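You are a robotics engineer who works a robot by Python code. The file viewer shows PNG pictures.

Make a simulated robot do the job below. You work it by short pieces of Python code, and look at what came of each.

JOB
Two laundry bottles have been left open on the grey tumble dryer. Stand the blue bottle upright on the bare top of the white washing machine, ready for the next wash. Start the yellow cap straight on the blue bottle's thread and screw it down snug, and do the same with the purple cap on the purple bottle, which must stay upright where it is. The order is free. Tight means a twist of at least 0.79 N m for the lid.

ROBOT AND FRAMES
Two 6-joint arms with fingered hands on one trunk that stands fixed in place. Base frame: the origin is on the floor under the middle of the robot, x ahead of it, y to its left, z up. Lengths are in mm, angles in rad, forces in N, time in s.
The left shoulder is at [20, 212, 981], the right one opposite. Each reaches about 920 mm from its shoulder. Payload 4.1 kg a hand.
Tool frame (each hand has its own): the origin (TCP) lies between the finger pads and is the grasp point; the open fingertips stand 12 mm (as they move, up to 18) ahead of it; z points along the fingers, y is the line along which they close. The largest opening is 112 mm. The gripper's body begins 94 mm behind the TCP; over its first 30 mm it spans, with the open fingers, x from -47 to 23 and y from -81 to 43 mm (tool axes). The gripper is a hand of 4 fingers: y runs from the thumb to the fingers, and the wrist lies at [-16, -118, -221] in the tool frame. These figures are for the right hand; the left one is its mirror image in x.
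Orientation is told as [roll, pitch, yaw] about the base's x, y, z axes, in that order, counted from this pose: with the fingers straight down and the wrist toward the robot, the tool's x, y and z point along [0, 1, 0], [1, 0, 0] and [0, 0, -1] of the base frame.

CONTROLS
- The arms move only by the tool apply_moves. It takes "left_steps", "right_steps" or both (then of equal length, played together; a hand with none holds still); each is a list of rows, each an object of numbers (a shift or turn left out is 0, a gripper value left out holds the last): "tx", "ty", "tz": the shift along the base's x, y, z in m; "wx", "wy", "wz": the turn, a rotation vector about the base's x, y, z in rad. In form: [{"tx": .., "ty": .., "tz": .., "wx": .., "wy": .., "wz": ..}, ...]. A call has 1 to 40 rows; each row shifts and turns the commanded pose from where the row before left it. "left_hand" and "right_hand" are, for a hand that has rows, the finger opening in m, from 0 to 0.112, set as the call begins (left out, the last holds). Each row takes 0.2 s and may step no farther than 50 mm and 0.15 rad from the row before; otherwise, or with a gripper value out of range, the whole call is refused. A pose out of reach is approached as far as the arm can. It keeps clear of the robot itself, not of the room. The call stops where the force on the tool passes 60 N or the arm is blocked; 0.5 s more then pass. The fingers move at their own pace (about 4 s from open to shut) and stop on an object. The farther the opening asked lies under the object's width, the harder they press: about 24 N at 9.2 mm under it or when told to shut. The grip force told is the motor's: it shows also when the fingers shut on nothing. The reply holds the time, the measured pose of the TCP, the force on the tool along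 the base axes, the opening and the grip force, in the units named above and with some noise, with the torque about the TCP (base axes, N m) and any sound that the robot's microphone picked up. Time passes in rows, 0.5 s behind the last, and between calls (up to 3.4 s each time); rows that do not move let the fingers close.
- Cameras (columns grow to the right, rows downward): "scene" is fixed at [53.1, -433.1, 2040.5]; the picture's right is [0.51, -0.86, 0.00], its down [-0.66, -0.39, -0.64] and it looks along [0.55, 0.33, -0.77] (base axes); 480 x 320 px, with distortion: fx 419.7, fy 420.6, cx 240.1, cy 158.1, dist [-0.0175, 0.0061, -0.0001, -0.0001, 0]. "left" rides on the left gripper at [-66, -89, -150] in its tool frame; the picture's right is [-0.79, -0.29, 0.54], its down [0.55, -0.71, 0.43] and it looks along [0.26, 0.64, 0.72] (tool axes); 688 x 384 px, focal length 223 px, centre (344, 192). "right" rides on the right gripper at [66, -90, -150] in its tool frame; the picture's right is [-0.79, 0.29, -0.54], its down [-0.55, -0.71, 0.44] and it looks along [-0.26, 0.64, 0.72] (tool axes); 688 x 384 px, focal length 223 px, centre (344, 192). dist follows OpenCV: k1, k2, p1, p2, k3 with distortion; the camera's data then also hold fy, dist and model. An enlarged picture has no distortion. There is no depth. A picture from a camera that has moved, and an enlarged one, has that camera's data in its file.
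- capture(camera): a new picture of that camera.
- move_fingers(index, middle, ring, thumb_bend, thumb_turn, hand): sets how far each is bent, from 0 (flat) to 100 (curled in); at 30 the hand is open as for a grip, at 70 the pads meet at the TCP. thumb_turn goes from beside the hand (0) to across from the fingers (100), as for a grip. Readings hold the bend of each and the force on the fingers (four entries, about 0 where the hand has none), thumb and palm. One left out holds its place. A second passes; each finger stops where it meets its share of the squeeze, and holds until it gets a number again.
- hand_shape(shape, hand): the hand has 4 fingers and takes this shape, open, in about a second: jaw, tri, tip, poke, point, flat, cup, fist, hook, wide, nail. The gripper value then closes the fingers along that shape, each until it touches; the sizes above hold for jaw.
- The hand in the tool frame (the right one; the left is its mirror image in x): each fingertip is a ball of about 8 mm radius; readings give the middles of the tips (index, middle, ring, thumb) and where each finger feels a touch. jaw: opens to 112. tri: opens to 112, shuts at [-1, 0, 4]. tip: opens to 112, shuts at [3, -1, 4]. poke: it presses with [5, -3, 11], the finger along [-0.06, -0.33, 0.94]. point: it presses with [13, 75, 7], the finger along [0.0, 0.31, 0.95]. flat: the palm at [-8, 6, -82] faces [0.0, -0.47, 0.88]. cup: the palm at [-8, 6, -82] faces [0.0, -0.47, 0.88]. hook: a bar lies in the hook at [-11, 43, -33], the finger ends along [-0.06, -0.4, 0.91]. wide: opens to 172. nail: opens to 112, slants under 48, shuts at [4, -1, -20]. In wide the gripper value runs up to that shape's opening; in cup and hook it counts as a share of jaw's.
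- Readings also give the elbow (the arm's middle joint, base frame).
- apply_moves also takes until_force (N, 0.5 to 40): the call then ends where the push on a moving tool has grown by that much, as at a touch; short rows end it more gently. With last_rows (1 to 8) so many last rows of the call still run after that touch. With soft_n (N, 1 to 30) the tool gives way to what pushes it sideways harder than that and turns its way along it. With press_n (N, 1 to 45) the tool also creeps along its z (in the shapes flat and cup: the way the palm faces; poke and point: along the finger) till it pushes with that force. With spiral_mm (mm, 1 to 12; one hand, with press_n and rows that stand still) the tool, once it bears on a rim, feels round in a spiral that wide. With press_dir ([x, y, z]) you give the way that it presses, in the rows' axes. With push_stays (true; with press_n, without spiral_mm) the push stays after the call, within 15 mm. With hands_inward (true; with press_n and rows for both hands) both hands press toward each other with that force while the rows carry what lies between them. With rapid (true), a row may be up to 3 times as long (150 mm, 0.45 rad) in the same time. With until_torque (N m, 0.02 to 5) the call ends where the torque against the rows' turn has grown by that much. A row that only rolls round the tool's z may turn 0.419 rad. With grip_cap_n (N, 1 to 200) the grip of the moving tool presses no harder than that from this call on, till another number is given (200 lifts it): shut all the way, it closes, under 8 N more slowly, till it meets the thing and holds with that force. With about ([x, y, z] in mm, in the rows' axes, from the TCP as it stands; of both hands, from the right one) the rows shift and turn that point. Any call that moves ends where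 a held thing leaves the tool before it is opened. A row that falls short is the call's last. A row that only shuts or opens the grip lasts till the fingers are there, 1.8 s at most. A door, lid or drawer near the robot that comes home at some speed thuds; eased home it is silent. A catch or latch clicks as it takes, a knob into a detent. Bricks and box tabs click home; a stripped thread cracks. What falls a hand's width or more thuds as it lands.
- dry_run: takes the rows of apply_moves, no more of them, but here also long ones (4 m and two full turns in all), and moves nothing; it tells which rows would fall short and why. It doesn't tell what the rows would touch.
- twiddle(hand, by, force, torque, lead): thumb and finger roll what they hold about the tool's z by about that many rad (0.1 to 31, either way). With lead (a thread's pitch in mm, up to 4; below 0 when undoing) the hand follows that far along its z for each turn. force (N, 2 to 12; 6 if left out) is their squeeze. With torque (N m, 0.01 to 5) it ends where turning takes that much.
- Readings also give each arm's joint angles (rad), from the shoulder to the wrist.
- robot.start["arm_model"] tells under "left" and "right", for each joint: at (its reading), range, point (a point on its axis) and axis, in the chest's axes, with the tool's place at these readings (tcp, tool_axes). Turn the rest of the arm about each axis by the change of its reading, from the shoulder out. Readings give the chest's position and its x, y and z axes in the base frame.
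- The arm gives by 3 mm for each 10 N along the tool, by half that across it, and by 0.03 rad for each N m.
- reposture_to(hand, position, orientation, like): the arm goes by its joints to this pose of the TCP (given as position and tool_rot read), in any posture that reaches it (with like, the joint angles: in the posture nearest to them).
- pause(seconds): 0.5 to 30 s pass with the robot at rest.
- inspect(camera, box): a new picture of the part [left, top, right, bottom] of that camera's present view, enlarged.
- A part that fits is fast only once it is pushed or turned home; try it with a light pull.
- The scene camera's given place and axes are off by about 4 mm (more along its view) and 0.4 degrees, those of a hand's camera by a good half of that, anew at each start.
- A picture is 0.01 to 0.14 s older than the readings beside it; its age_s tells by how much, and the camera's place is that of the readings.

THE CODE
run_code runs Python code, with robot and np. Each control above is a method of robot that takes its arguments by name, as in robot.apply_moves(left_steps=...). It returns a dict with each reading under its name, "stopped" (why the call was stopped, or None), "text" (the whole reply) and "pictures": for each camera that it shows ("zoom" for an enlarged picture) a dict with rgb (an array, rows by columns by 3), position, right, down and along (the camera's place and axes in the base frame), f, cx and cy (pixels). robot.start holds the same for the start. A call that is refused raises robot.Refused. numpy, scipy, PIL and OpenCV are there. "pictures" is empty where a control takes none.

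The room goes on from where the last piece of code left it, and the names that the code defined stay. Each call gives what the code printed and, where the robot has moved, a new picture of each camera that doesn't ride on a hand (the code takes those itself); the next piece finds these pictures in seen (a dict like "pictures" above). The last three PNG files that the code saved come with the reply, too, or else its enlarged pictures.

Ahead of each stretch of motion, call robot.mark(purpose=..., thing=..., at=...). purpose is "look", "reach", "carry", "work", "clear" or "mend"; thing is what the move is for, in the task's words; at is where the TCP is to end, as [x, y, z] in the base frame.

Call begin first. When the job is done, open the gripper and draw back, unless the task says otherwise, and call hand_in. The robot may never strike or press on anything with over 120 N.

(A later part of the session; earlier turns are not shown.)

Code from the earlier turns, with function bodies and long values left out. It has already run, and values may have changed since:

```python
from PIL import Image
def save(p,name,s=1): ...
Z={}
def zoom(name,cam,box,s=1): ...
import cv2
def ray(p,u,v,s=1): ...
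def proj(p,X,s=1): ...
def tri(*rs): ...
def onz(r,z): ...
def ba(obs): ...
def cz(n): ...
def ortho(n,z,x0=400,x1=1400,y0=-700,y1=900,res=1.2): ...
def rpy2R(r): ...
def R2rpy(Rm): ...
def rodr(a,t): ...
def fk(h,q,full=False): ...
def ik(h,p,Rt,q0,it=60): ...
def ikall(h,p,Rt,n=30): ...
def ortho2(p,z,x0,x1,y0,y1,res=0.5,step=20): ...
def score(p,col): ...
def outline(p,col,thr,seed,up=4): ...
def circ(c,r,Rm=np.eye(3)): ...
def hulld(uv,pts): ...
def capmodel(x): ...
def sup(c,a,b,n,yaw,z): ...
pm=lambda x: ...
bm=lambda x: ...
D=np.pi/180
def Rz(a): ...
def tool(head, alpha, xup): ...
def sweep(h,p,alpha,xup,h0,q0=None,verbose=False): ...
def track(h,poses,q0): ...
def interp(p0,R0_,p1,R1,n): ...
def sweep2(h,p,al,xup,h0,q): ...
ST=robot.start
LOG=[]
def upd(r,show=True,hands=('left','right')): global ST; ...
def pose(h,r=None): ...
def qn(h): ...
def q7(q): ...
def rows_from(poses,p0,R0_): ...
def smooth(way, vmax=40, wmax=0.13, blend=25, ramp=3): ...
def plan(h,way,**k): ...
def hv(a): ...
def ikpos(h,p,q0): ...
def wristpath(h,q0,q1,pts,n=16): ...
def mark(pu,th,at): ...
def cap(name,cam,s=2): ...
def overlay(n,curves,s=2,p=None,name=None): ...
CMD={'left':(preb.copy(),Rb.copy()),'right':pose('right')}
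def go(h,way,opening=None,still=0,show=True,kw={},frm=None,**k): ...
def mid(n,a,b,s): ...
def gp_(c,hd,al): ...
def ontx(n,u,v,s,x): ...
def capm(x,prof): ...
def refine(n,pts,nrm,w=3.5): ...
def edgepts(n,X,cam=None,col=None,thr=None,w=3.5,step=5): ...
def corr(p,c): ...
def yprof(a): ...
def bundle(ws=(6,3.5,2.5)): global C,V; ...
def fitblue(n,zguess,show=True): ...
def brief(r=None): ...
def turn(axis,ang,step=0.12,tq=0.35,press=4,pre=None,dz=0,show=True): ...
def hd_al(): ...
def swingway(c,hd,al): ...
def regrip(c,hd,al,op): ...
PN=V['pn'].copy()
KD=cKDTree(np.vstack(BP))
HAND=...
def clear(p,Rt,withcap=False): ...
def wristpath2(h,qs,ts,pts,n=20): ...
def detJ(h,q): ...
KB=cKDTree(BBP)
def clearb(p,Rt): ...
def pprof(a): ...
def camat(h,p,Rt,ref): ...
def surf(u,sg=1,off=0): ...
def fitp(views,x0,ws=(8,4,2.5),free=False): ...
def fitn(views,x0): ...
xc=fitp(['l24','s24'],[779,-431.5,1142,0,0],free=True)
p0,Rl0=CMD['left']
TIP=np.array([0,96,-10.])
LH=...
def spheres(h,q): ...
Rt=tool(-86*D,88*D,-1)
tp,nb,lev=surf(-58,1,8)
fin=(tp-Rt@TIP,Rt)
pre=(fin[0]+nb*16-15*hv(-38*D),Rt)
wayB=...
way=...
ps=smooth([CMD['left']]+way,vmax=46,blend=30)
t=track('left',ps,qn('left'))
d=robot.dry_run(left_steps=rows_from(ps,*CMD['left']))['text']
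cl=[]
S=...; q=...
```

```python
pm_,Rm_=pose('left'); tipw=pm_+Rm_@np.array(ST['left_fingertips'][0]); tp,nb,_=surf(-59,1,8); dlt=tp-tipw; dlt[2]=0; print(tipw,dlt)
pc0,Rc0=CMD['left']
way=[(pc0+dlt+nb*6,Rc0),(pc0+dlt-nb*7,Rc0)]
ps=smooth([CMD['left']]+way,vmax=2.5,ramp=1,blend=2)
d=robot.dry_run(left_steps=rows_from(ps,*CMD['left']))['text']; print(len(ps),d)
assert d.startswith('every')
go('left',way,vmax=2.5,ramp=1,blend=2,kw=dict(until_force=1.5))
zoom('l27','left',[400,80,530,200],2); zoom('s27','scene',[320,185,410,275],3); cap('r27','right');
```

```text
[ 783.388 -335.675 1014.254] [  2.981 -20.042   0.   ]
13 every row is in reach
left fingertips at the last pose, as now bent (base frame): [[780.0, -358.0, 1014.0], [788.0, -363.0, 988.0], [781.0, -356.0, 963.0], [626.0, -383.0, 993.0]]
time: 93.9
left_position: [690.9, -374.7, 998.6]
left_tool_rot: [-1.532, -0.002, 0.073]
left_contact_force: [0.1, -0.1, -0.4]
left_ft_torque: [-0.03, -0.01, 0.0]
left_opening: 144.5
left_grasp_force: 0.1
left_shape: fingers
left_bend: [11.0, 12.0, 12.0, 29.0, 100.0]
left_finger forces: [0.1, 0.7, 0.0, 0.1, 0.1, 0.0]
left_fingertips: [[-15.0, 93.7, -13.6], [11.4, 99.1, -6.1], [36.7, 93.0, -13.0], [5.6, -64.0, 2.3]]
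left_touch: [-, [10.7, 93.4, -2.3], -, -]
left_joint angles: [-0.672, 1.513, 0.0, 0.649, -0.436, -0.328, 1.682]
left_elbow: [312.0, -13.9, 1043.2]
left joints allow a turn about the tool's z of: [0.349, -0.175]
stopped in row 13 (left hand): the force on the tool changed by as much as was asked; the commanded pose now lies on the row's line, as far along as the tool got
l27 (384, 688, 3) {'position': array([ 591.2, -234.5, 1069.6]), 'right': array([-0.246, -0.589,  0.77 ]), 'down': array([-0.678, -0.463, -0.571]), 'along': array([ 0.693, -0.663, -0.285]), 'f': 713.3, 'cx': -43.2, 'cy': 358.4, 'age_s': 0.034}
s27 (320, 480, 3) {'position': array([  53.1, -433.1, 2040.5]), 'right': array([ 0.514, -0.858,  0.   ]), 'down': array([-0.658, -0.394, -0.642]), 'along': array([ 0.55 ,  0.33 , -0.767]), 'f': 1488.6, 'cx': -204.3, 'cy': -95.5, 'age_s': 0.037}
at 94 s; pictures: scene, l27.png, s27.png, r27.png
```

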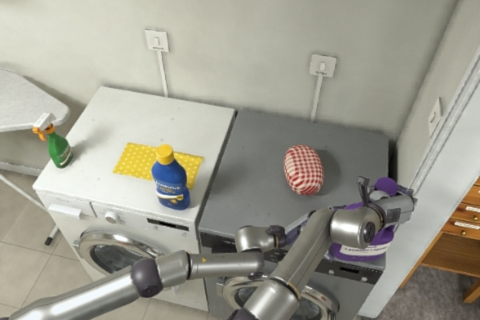

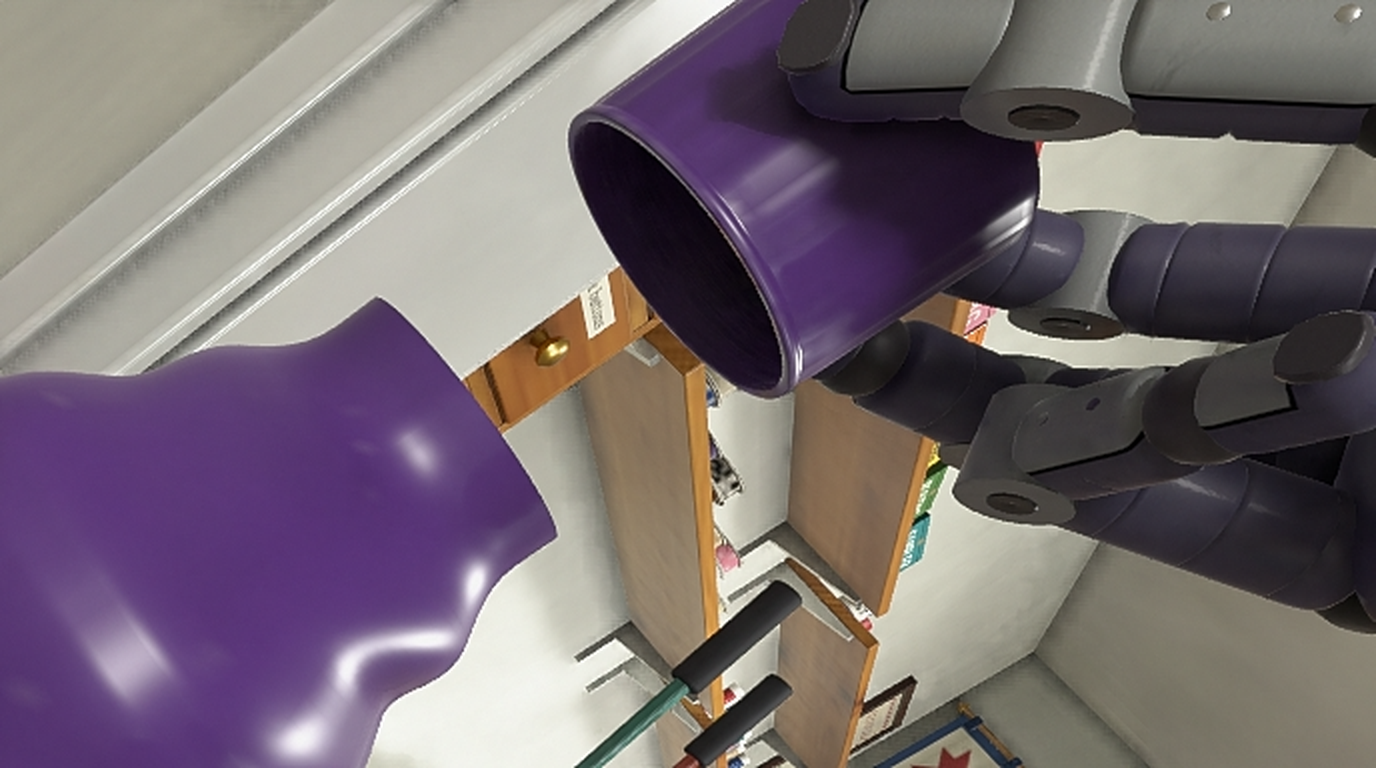

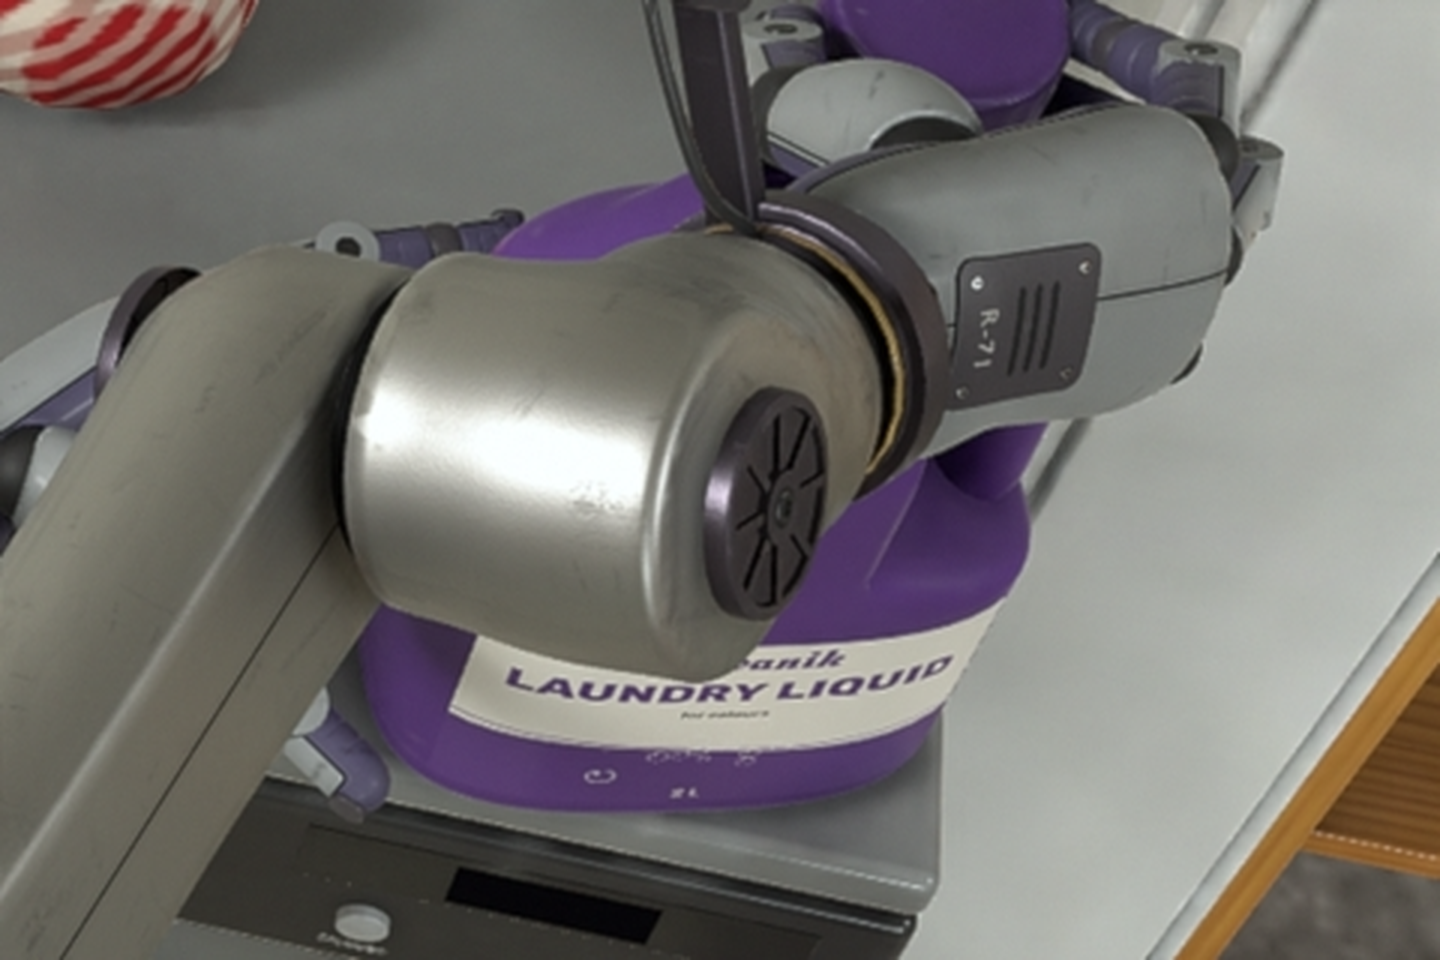

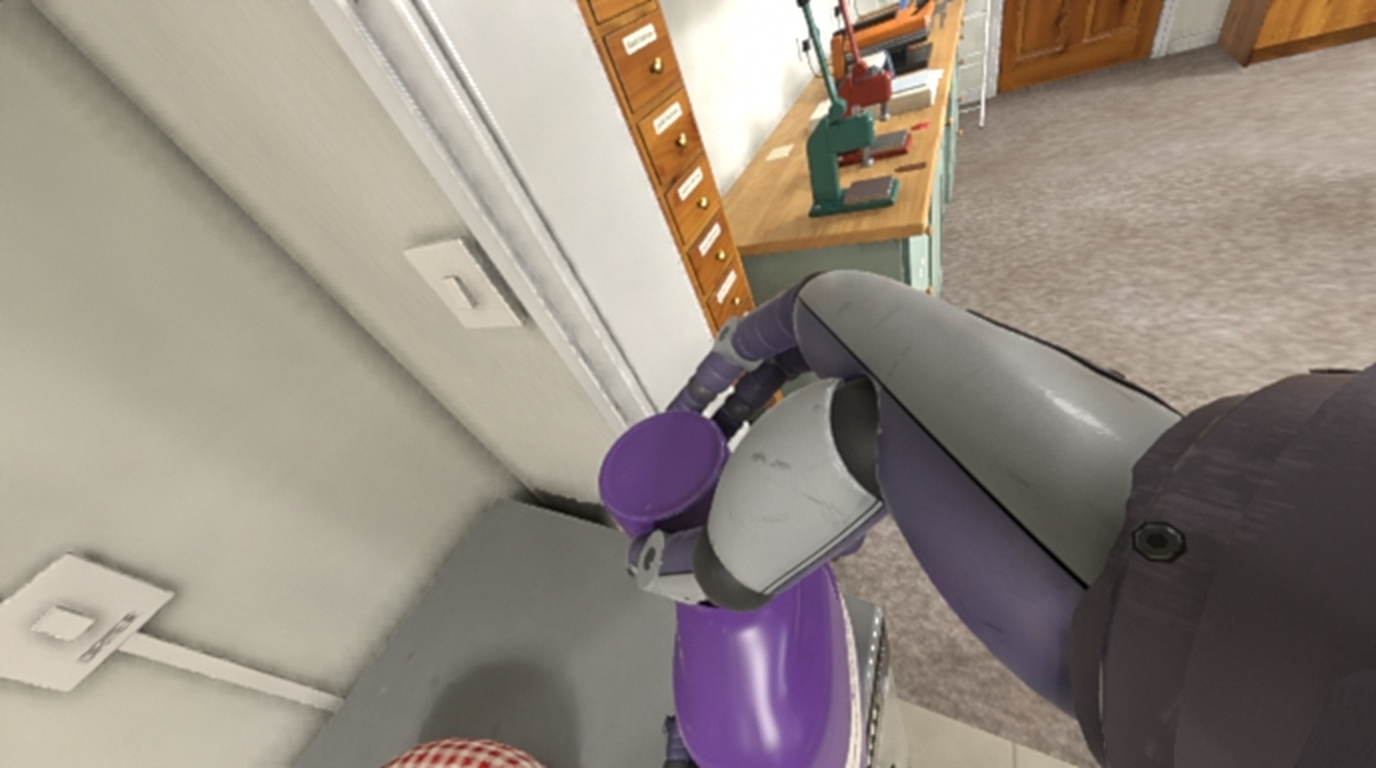

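```python
zoom('s28','scene',[360,165,415,205],1)
xc=fitp(['l27','s28'],xc[:5],free=True); xn=fitn(['s_pneck','l27'],PN)
xc2=fitp(['l24','s28'],xc[:5],free=True); xn2=fitn(['s_pneck','l24'],PN)
print(xc[:2]-xn[:2],xc2[:2]-xn2[:2])
overlay('l27',[capm(xc,pprof(xc[5:]))[240:480:2],circ(xn[:3],xn[3])[::2],circ([*xc[:2],xn[2]],xc[5])[::2]])
overlay('s28',[capm(xc,pprof(xc[5:]))[240:720:2]],3)
```

```text
s28 (320, 480, 3) {'position': array([  53.1, -433.1, 2040.5]), 'right': array([ 0.514, -0.858,  0.   ]), 'down': array([-0.658, -0.394, -0.642]), 'along': array([ 0.55 ,  0.33 , -0.767]), 'f': 3347.0, 'cx': -938.4, 'cy': -54.8, 'age_s': 0.037}
cap ['l27', 's28'] [ 781.57  -433.483 1142.167    0.007   -0.008   29.347   28.172   40.025] 0.24 [102, 104]
neck ['s_pneck', 'l27'] [ 779.189 -432.419 1101.037   25.975] 0.01 [135, 51]
cap ['l24', 's28'] [ 781.223 -434.325 1141.305   -0.014   -0.007   30.03    28.563   40.645] 0.3 [90, 100]
neck ['s_pneck', 'l24'] [ 778.99  -432.42  1101.297   25.97 ] 0.22 [135, 46]
[ 2.381 -1.063] [ 2.234 -1.906]
at 94 s; pictures: l27.png, s28.png
```

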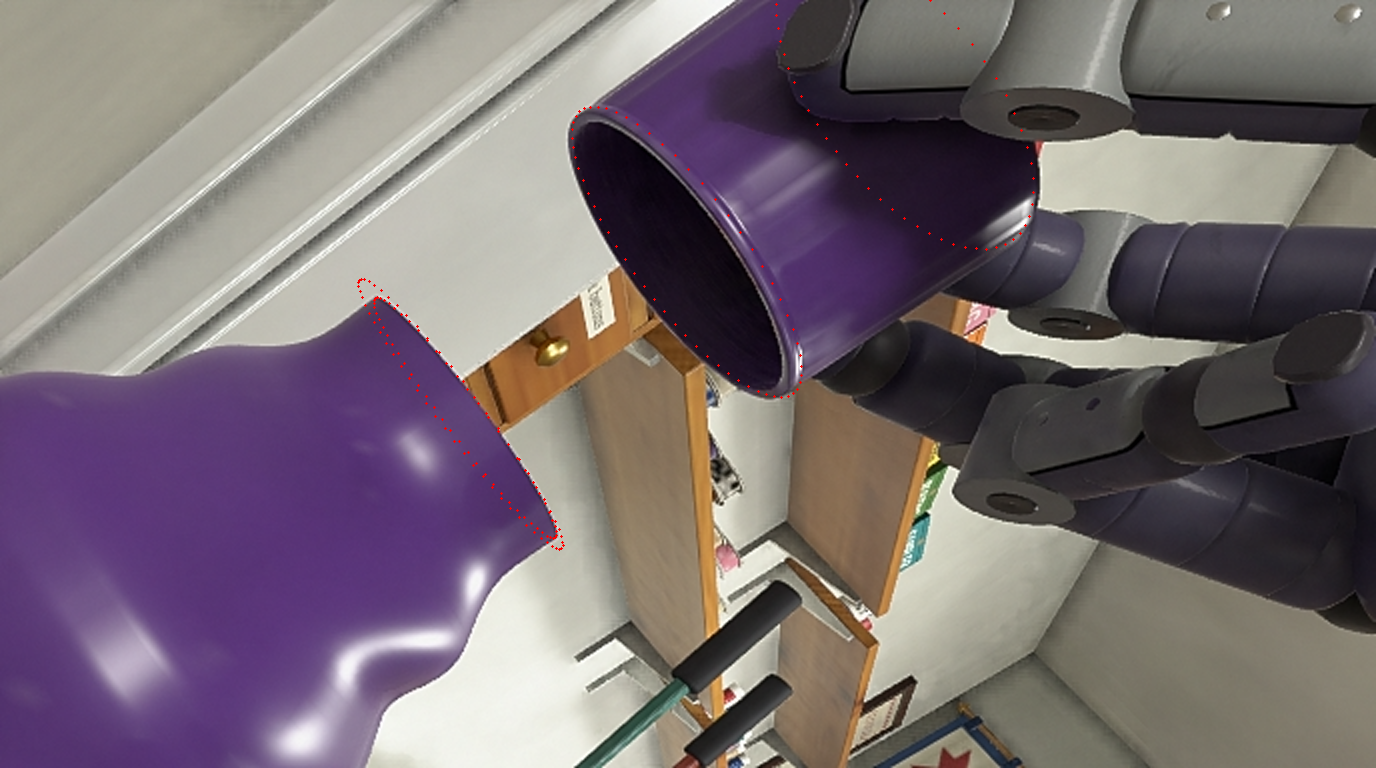

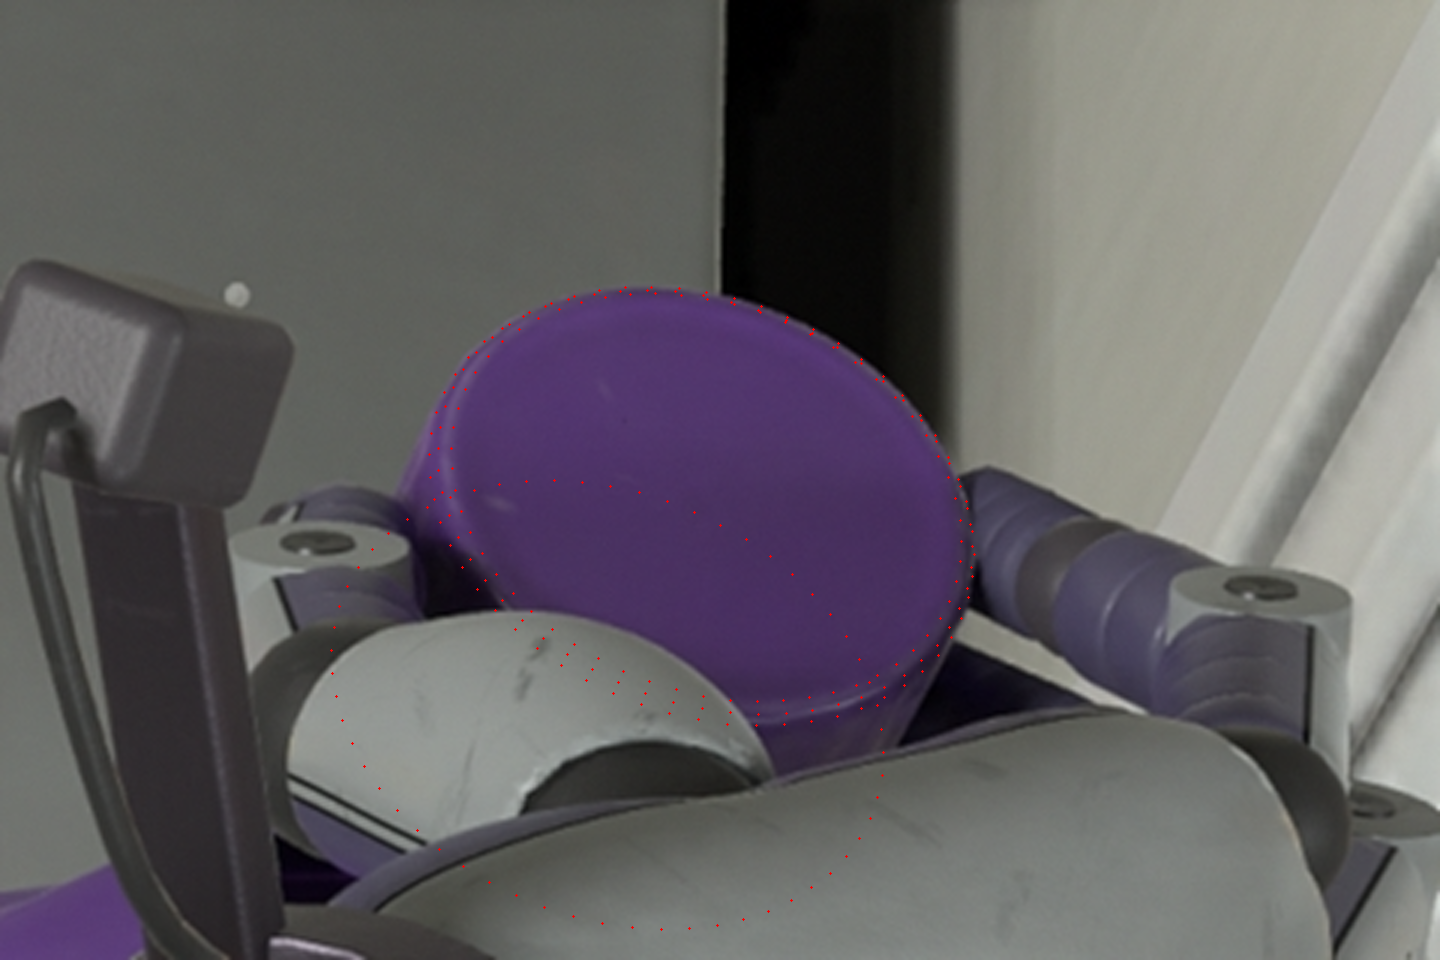

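```python
mark('carry','purple cap',gp_([*PN[:2],1123],36,55)[0])
p,Rt=CMD['right']
r=go('right',[(p+[-2.2,1.3,-4],Rt),(p+[-2.2,1.3,-8],Rt)],vmax=4,ramp=1,blend=0,show=False); brief()
PS=np.array([29.3,28.2,40.0])
def look(k):
    zoom('l%d'%k,'left',[400,80,530,200],2); zoom('s%d'%k,'scene',[358,168,413,208],1)
    g=hd_al()[2]; xc=fitp(['l%d'%k,'s%d'%k],[779.2,-432.4,g[2]-25,0,0]); 
    try: xn=fitn(['s_pneck','l%d'%k],PN); print('offset',xc[:3]-xn[:3])
    except Exception: print('neck hidden')
    return xc
look(29);
```

```text
t 95.0 G [ 776.2 -431.9 1159.7] hd 24.9 al 55.2 roll -0.2 F [0.1, 0.3, 0.0] T [-0.02, -0.01, -0.01] op 46.3 ff [12.0, 10.7, 0.0, 0.1, 23.0, 0.0] 
   left F [0.4, -0.3, 0.8] T [-0.02, -0.01, -0.04] ff [0.1, 0.0, 0.0, 0.0, 0.1, 0.0] | stop: None []
l29 (384, 688, 3) {'position': array([ 590.7, -234.7, 1069.4]), 'right': array([-0.246, -0.588,  0.77 ]), 'down': array([-0.678, -0.463, -0.57 ]), 'along': array([ 0.692, -0.663, -0.285]), 'f': 713.3, 'cx': -43.2, 'cy': 358.4, 'age_s': 0.031}
s29 (320, 480, 3) {'position': array([  53.1, -433.1, 2040.5]), 'right': array([ 0.514, -0.858,  0.   ]), 'down': array([-0.658, -0.394, -0.642]), 'along': array([ 0.55 ,  0.33 , -0.767]), 'f': 3353.8, 'cx': -924.8, 'cy': -79.1, 'age_s': 0.034}
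cap ['l29', 's29'] [ 779.234 -432.045 1134.279    0.012   -0.008   29.3     28.197   39.996] 0.29 [111, 103]
neck ['s_pneck', 'l29'] [ 779.2   -432.428 1101.014   25.978] 0.25 [135, 50]
offset [ 0.033  0.383 33.265]
at 95 s; pictures: scene, l29.png, s29.png
```

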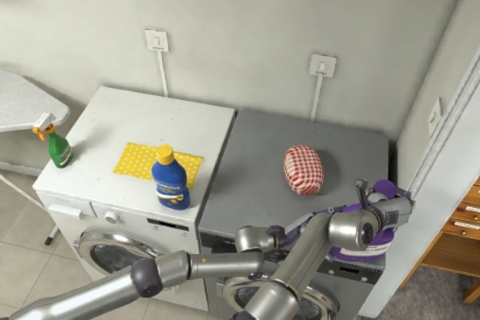

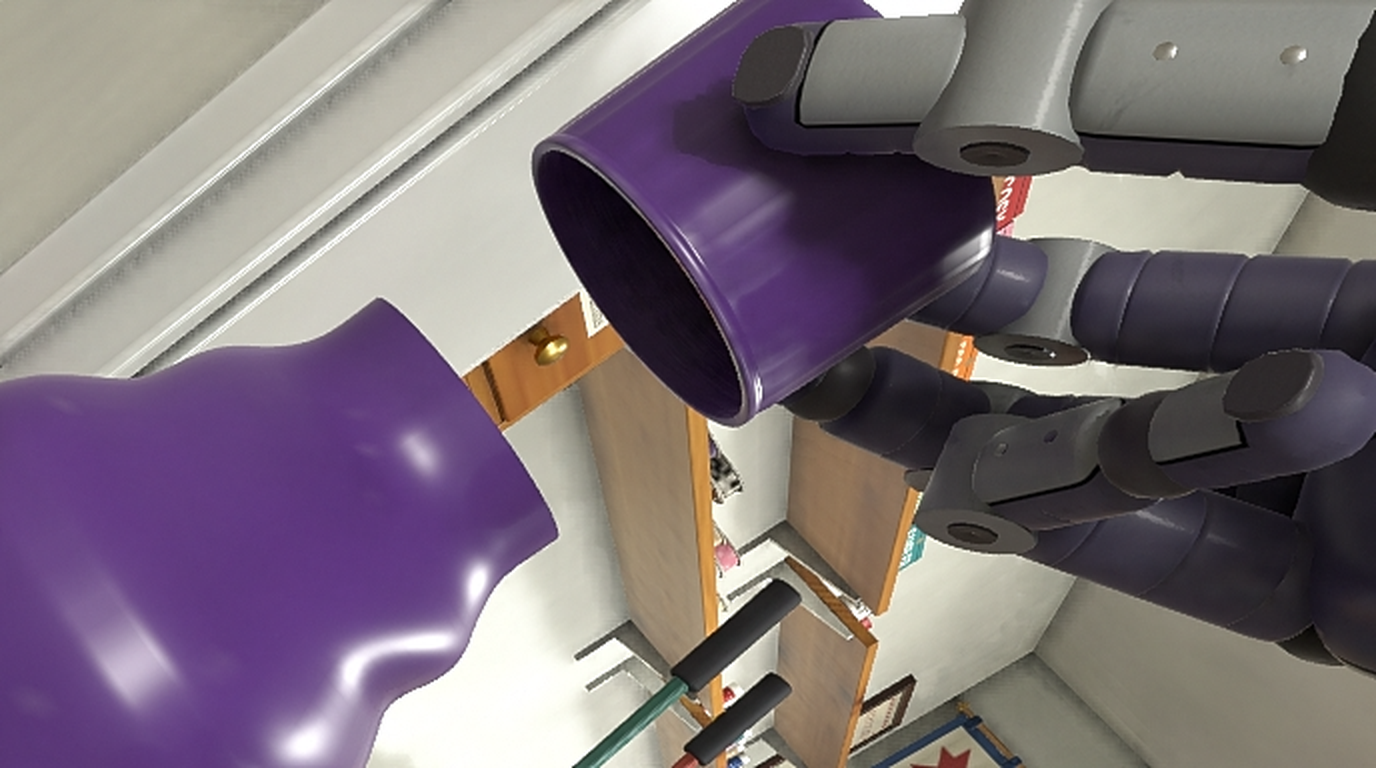

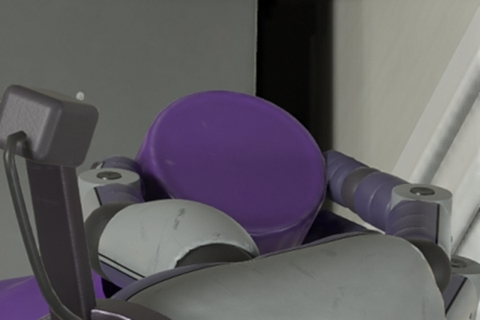

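```python
p,Rt=CMD['right']; off=np.r_[np.array([779.2,-432.1])-pose('right')[0][:2],0]; c=p+off
def at(dz,a): return (c+Rz(a*D)@(-off)+[0,-.2,dz],Rz(a*D)@Rt)
way=[at(-12,0),at(-32,11),at(-46,11)]
r=go('right',way,vmax=2,wmax=.05,ramp=1,blend=0,kw=dict(until_force=4),show=False); brief(); print(qn('right'))
xs_=look(30)
```

```text
t 96.5 G [ 776.  -431.7 1157. ] hd 24.9 al 55.3 roll 0.1 F [0.8, 0.6, 1.1] T [-0.06, 0.02, 0.01] op 46.3 ff [12.1, 11.6, 0.1, 0.0, 23.6, 0.1] 
   left F [-0.2, 0.1, 0.1] T [0.01, -0.03, 0.02] ff [0.1, 0.0, 0.1, 0.0, 0.0, 0.1] | stop: stopped in row 5 (right hand): the force on the tool changed by as much as was asked; the commanded pose now lies on the row's line, as far along as the tool got []
[ 0.086  0.63   1.033 -0.929  0.429  1.829]
l30 (384, 688, 3) {'position': array([ 590.9, -234.3, 1069.7]), 'right': array([-0.246, -0.588,  0.771]), 'down': array([-0.678, -0.464, -0.57 ]), 'along': array([ 0.692, -0.663, -0.285]), 'f': 713.3, 'cx': -43.2, 'cy': 358.4, 'age_s': 0.041}
s30 (320, 480, 3) {'position': array([  53.1, -433.1, 2040.5]), 'right': array([ 0.514, -0.858,  0.   ]), 'down': array([-0.658, -0.394, -0.642]), 'along': array([ 0.55 ,  0.33 , -0.767]), 'f': 3353.8, 'cx': -924.8, 'cy': -79.1, 'age_s': 0.044}
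cap ['l30', 's30'] [ 778.835 -431.874 1131.677    0.001    0.009   29.301   28.216   39.999] 0.26 [111, 105]
neck ['s_pneck', 'l30'] [ 779.145 -432.426 1101.086   25.975] 0.23 [135, 49]
offset [-0.31   0.552 30.592]
at 96 s; pictures: scene, l30.png, s30.png
```

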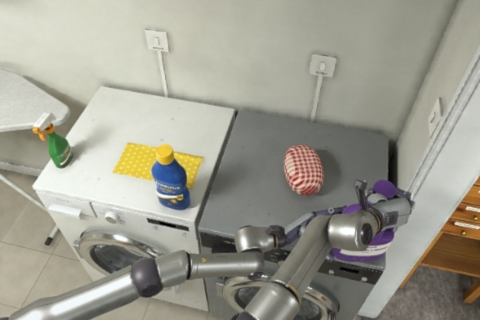

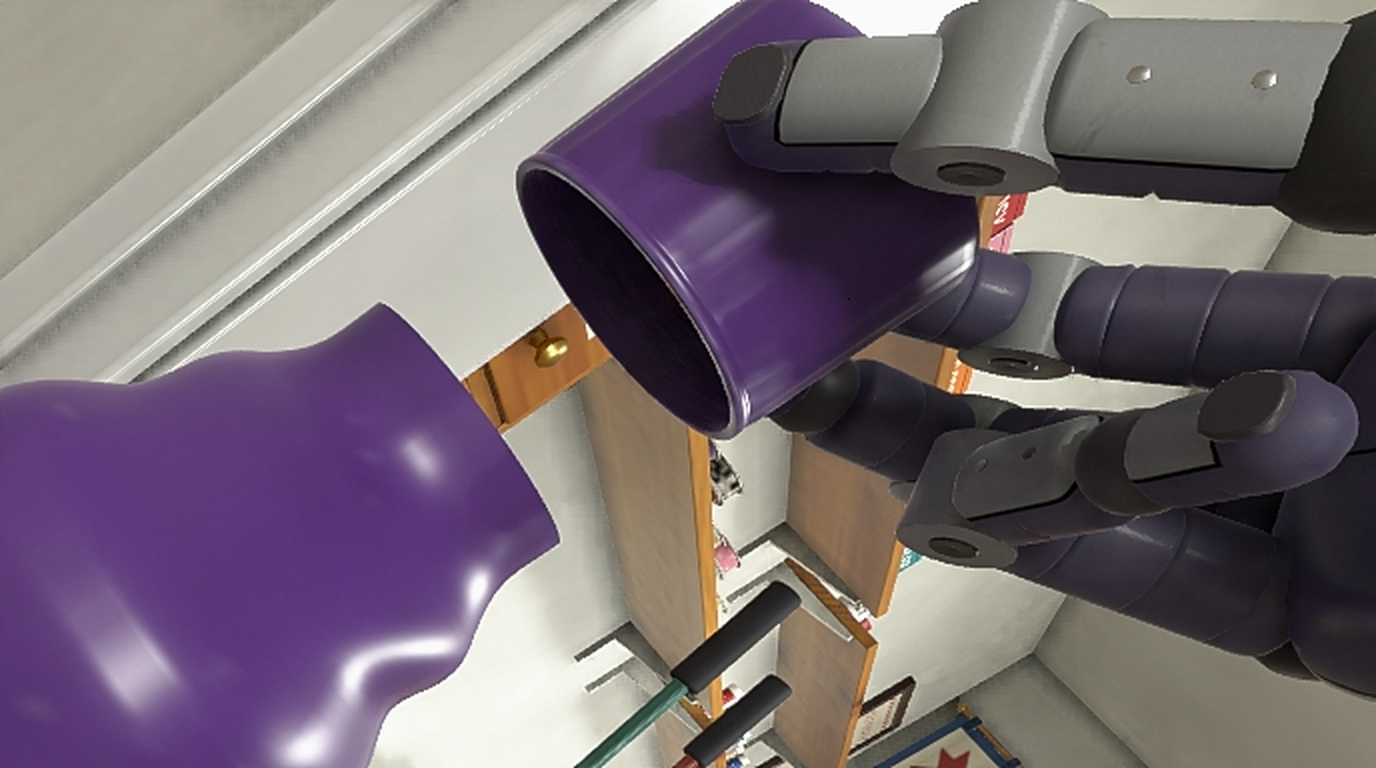

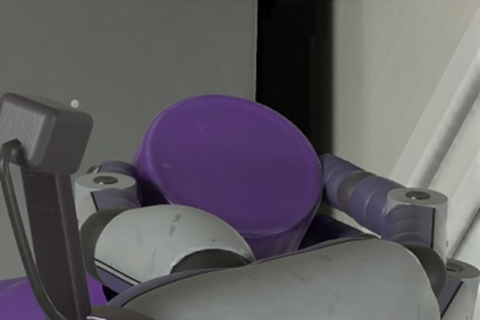

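```python
def shift(na,nb_,box):
    a=cv2.cvtColor(np.asarray(Z[na]['rgb']).astype('uint8'),cv2.COLOR_RGB2GRAY).astype('float32'); b=cv2.cvtColor(np.asarray(Z[nb_]['rgb']).astype('uint8'),cv2.COLOR_RGB2GRAY).astype('float32')
    x0,y0,x1,y1=box; Wm=np.array([[1,0,x0],[0,1,y0]],'float32')
    cc,Wm=cv2.findTransformECC(a[y0:y1,x0:x1],b,Wm,cv2.MOTION_TRANSLATION,(3,100,1e-5),None,5); return (Wm[:,2]-[x0,y0]).round(2),round(cc,3)
zoom('s31','scene',[320,185,410,275],3)
print('label',shift('s_purp','s31',(215,215,325,255)),'base',shift('s_purp','s31',(160,252,300,280)),'shoulder',shift('s_purp','s31',(185,56,218,72)),'handle',shift('s_purp','s31',(312,150,350,200)))
print('left neck',shift('l29','l30',(120,135,228,200)),'bg',shift('l29','l30',(240,150,300,215)), 'bg2',shift('l29','l30',(450,300,600,380)))
cap('r31','right'); print('right view',shift('r27','r31',(325,310,450,375)))
```

```text
s31 (320, 480, 3) {'position': array([  53.1, -433.1, 2040.5]), 'right': array([ 0.514, -0.858,  0.   ]), 'down': array([-0.658, -0.394, -0.642]), 'along': array([ 0.55 ,  0.33 , -0.767]), 'f': 1488.6, 'cx': -204.3, 'cy': -95.5, 'age_s': 0.044}
label (array([0.86, 1.06]), 0.843) base (array([2.01, 0.93]), 0.951) shoulder (array([-1.37,  2.09]), 0.993) handle (array([-0.3 ,  3.12]), 0.929)
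left neck (array([0.31, 2.41]), 0.999) bg (array([-1.54,  2.6 ]), 0.793) bg2 (array([-0.81,  1.39]), 0.918)
right view (array([-0.86, -5.24]), 0.964)
at 96 s; pictures: s31.png, r31.png
```

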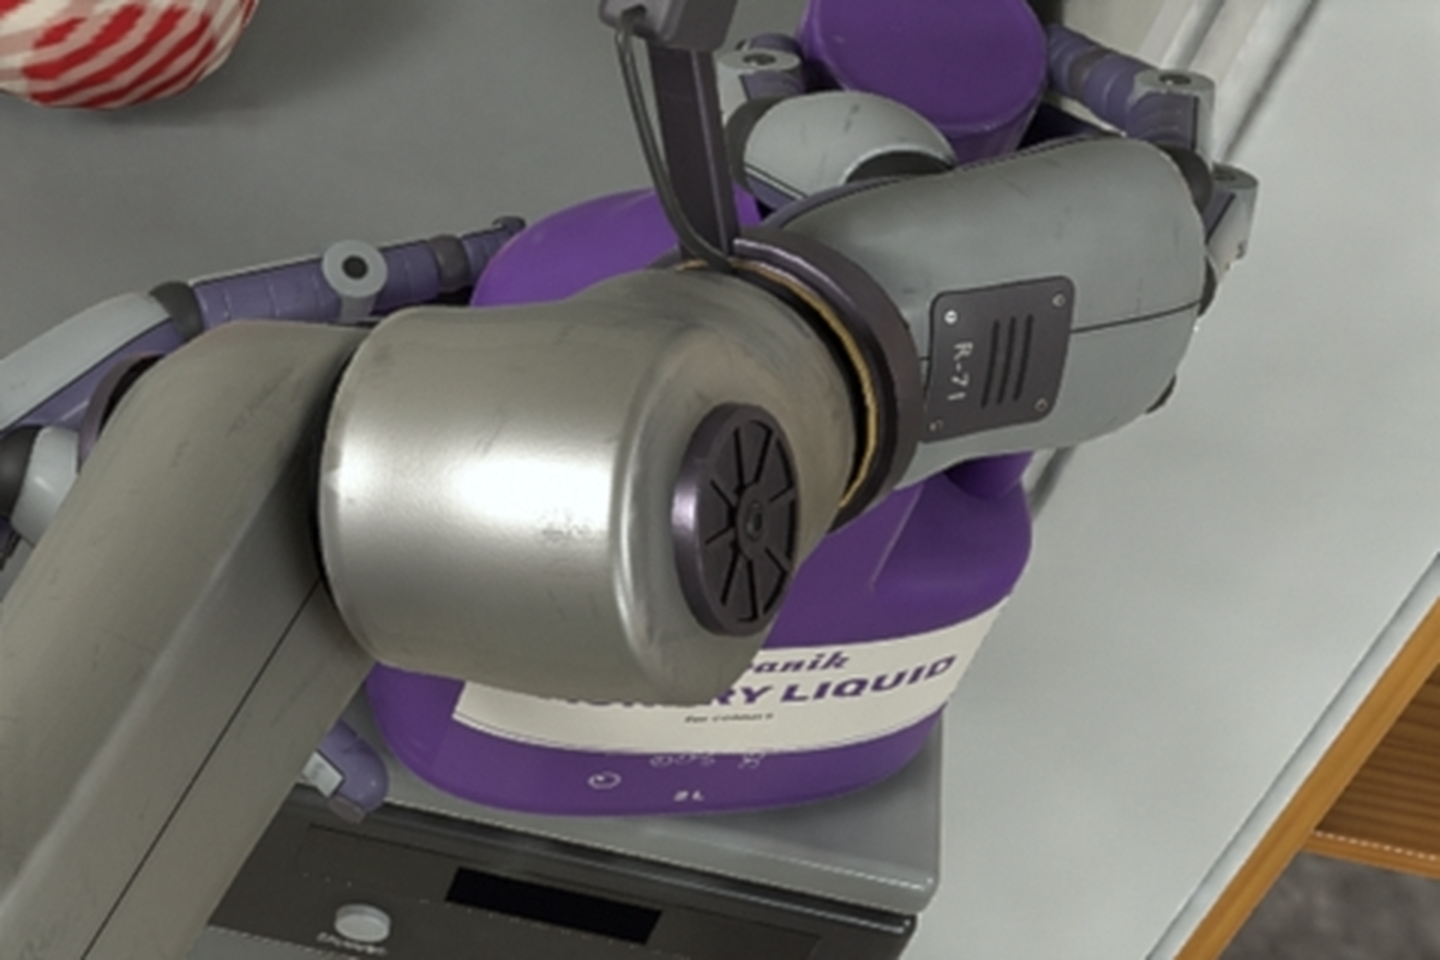

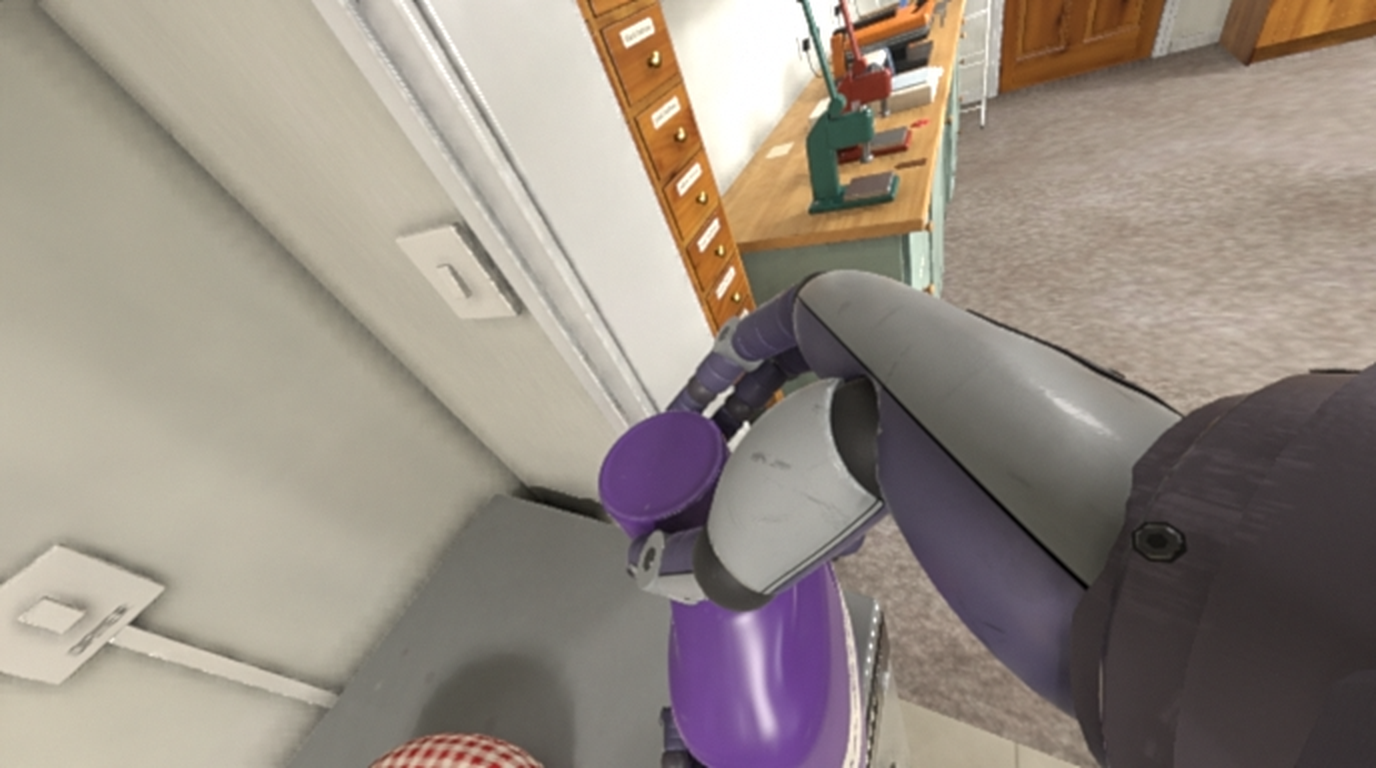

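```python
for l in LOG[-4:]: print(l['time'],l['left_position'],l['left_tool_rot'],l['left_shape'],l['left_bend'],l['left_fingertips'],l['left_finger forces'],l['left_opening'])
cap('l31','left')
a=np.asarray(Z['s27']['rgb']).astype('uint8');b=np.asarray(Z['s31']['rgb']).astype('uint8')
Image.fromarray(cv2.resize(cv2.addWeighted(a,.5,b,.5,0),None,fx=3,fy=3,interpolation=cv2.INTER_CUBIC)).save('d.png')
print('s27 vs start: label',shift('s_purp','s27',(255,215,325,255)),'base',shift('s_purp','s27',(190,250,260,268)))
print('s31 vs start: label',shift('s_purp','s31',(265,212,322,245)),'base',shift('s_purp','s31',(190,250,260,268)))
```

```text
90.7 [692.3, -354.1, 998.5] [-1.532, -0.003, 0.07] fingers [11.0, 12.0, 12.0, 28.0, 100.0] [[-15.0, 92.2, -12.6], [10.6, 99.6, -6.1], [36.7, 93.0, -13.0], [5.6, -64.0, 2.3]] [0.0, 0.0, 0.1, 0.0, 0.0, 0.0] 143.0
93.9 [690.9, -374.7, 998.6] [-1.532, -0.002, 0.073] fingers [11.0, 12.0, 12.0, 29.0, 100.0] [[-15.0, 93.7, -13.6], [11.4, 99.1, -6.1], [36.7, 93.0, -13.0], [5.6, -64.0, 2.3]] [0.1, 0.7, 0.0, 0.1, 0.1, 0.0] 144.5
95.0 [690.2, -375.1, 998.4] [-1.532, -0.003, 0.072] fingers [9.0, 12.0, 12.0, 28.0, 100.0] [[-15.1, 94.5, -15.3], [11.4, 99.1, -6.1], [36.7, 93.0, -13.0], [5.6, -64.0, 2.3]] [0.1, 0.0, 0.0, 0.0, 0.1, 0.0] 145.9
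96.5 [690.5, -374.7, 998.7] [-1.532, -0.003, 0.072] fingers [11.0, 12.0, 12.0, 29.0, 100.0] [[-14.6, 93.3, -12.6], [11.4, 99.1, -6.1], [36.7, 93.0, -13.0], [5.6, -64.0, 2.3]] [0.1, 0.0, 0.1, 0.0, 0.0, 0.1] 143.6
s27 vs start: label (array([-0.05,  0.1 ]), 0.996) base (array([-0.09,  0.59]), 0.935)
s31 vs start: label (array([0.98, 0.47]), 0.976) base (array([1.31, 1.67]), 0.937)
at 96 s; pictures: l31.png, d.png
```

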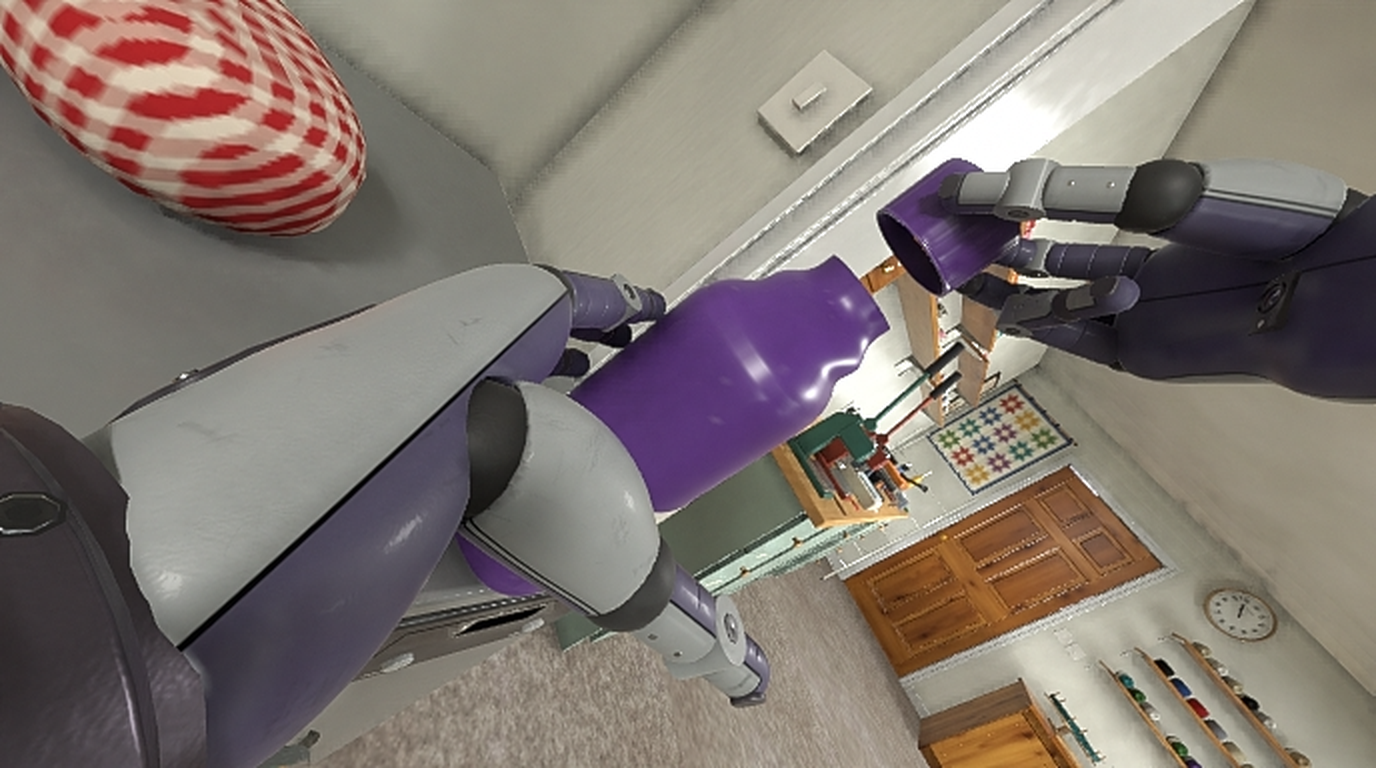

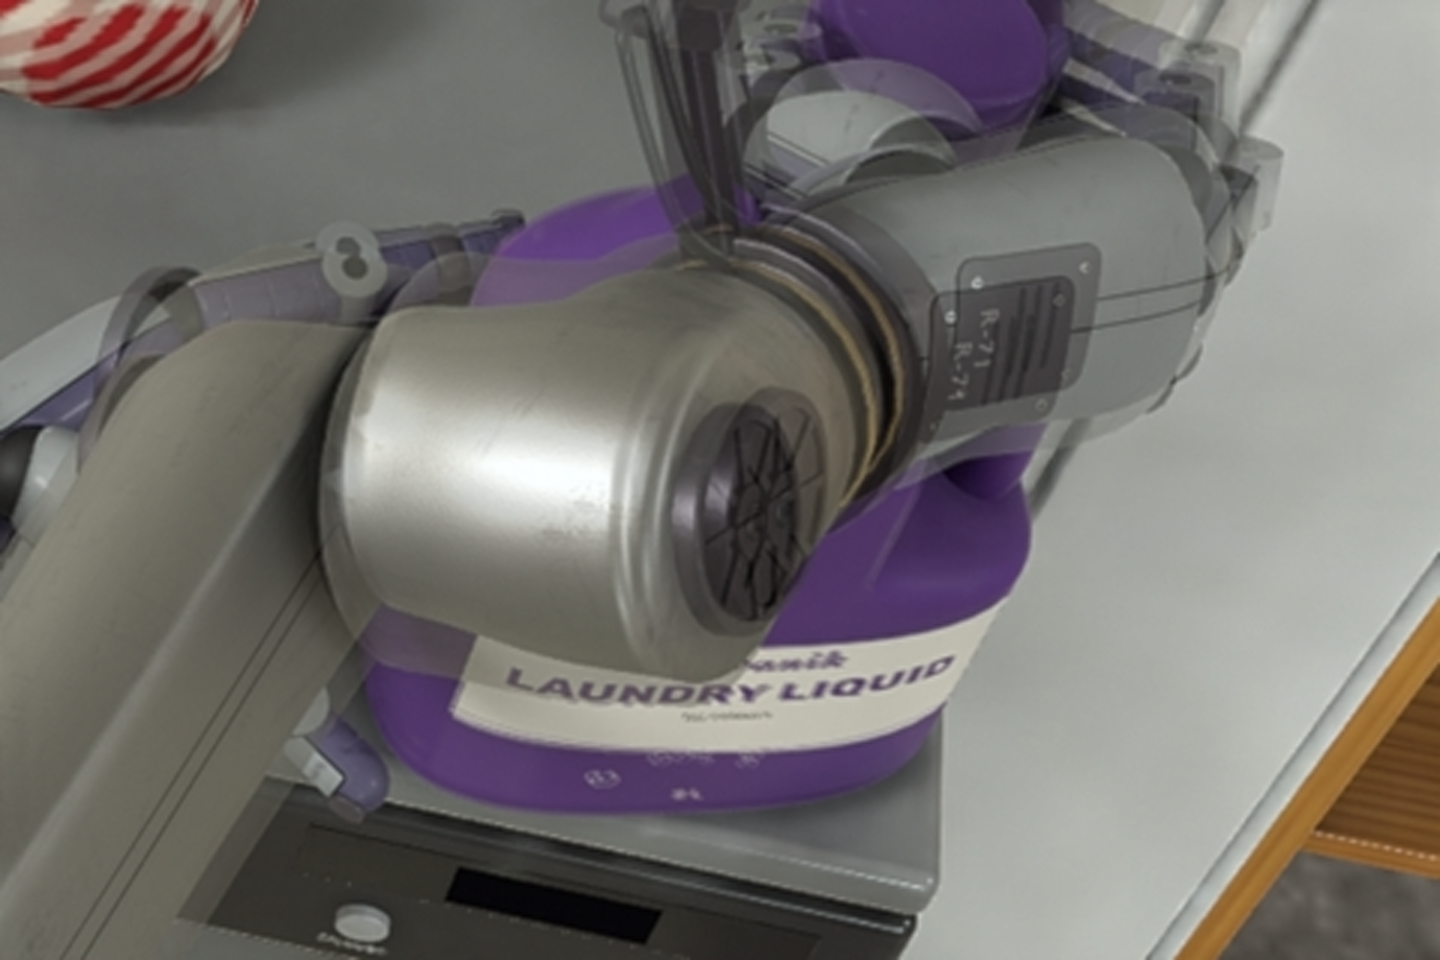

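```python
p,Rt=CMD['right']; off=np.r_[np.array([778.8,-431.9])-pose('right')[0][:2],0]; c=p+off
def at(dz,a): return (c+Rz(a*D)@(-off)+[-.6,-1.3,dz],Rz(a*D)@Rt)
ps=[at(0.5,0),at(0.5,0)]+smooth([at(0.5,0),at(-9,0),at(-29,11),at(-42,11)],vmax=2,wmax=.05,ramp=1,blend=0)
r=upd(robot.apply_moves(right_steps=rows_from(ps,p,Rt),until_force=5),False); CMD['right']=pose('right'); brief(); print(qn('right'))
xs_=look(32)
```

```text
t 101.7 G [ 776.4 -433.1 1122.9] hd 35.9 al 55.4 roll 0.5 F [2.6, 0.1, 0.7] T [-0.03, 0.0, 0.06] op 46.3 ff [12.1, 11.0, 0.0, 0.1, 22.7, 0.0] 
   left F [-0.3, -0.3, -0.3] T [0.01, -0.03, 0.01] ff [0.0, 0.0, 0.1, 0.1, 0.1, 0.1] | stop: stopped in row 23 (right hand): the force on the tool changed by as much as was asked; the commanded pose now lies on the row's line, as far along as the tool got []
[ 0.145  0.682  0.883 -0.307  0.422  1.126]
l32 (384, 688, 3) {'position': array([ 591. , -234.3, 1069.6]), 'right': array([-0.246, -0.588,  0.771]), 'down': array([-0.679, -0.463, -0.57 ]), 'along': array([ 0.692, -0.663, -0.285]), 'f': 713.3, 'cx': -43.2, 'cy': 358.4, 'age_s': 0.028}
s32 (320, 480, 3) {'position': array([  53.1, -433.1, 2040.5]), 'right': array([ 0.514, -0.858,  0.   ]), 'down': array([-0.658, -0.394, -0.642]), 'along': array([ 0.55 ,  0.33 , -0.767]), 'f': 3353.8, 'cx': -924.8, 'cy': -79.1, 'age_s': 0.031}
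cap ['l32', 's32'] [ 777.989 -432.955 1097.768    0.014    0.017   29.186   28.241   40.004] 0.4 [107, 98]
neck ['s_pneck', 'l32'] [ 778.895 -432.417 1101.421   25.96 ] 0.22 [135, 7]
offset [-0.906 -0.538 -3.653]
at 102 s; pictures: scene, l32.png, s32.png
```

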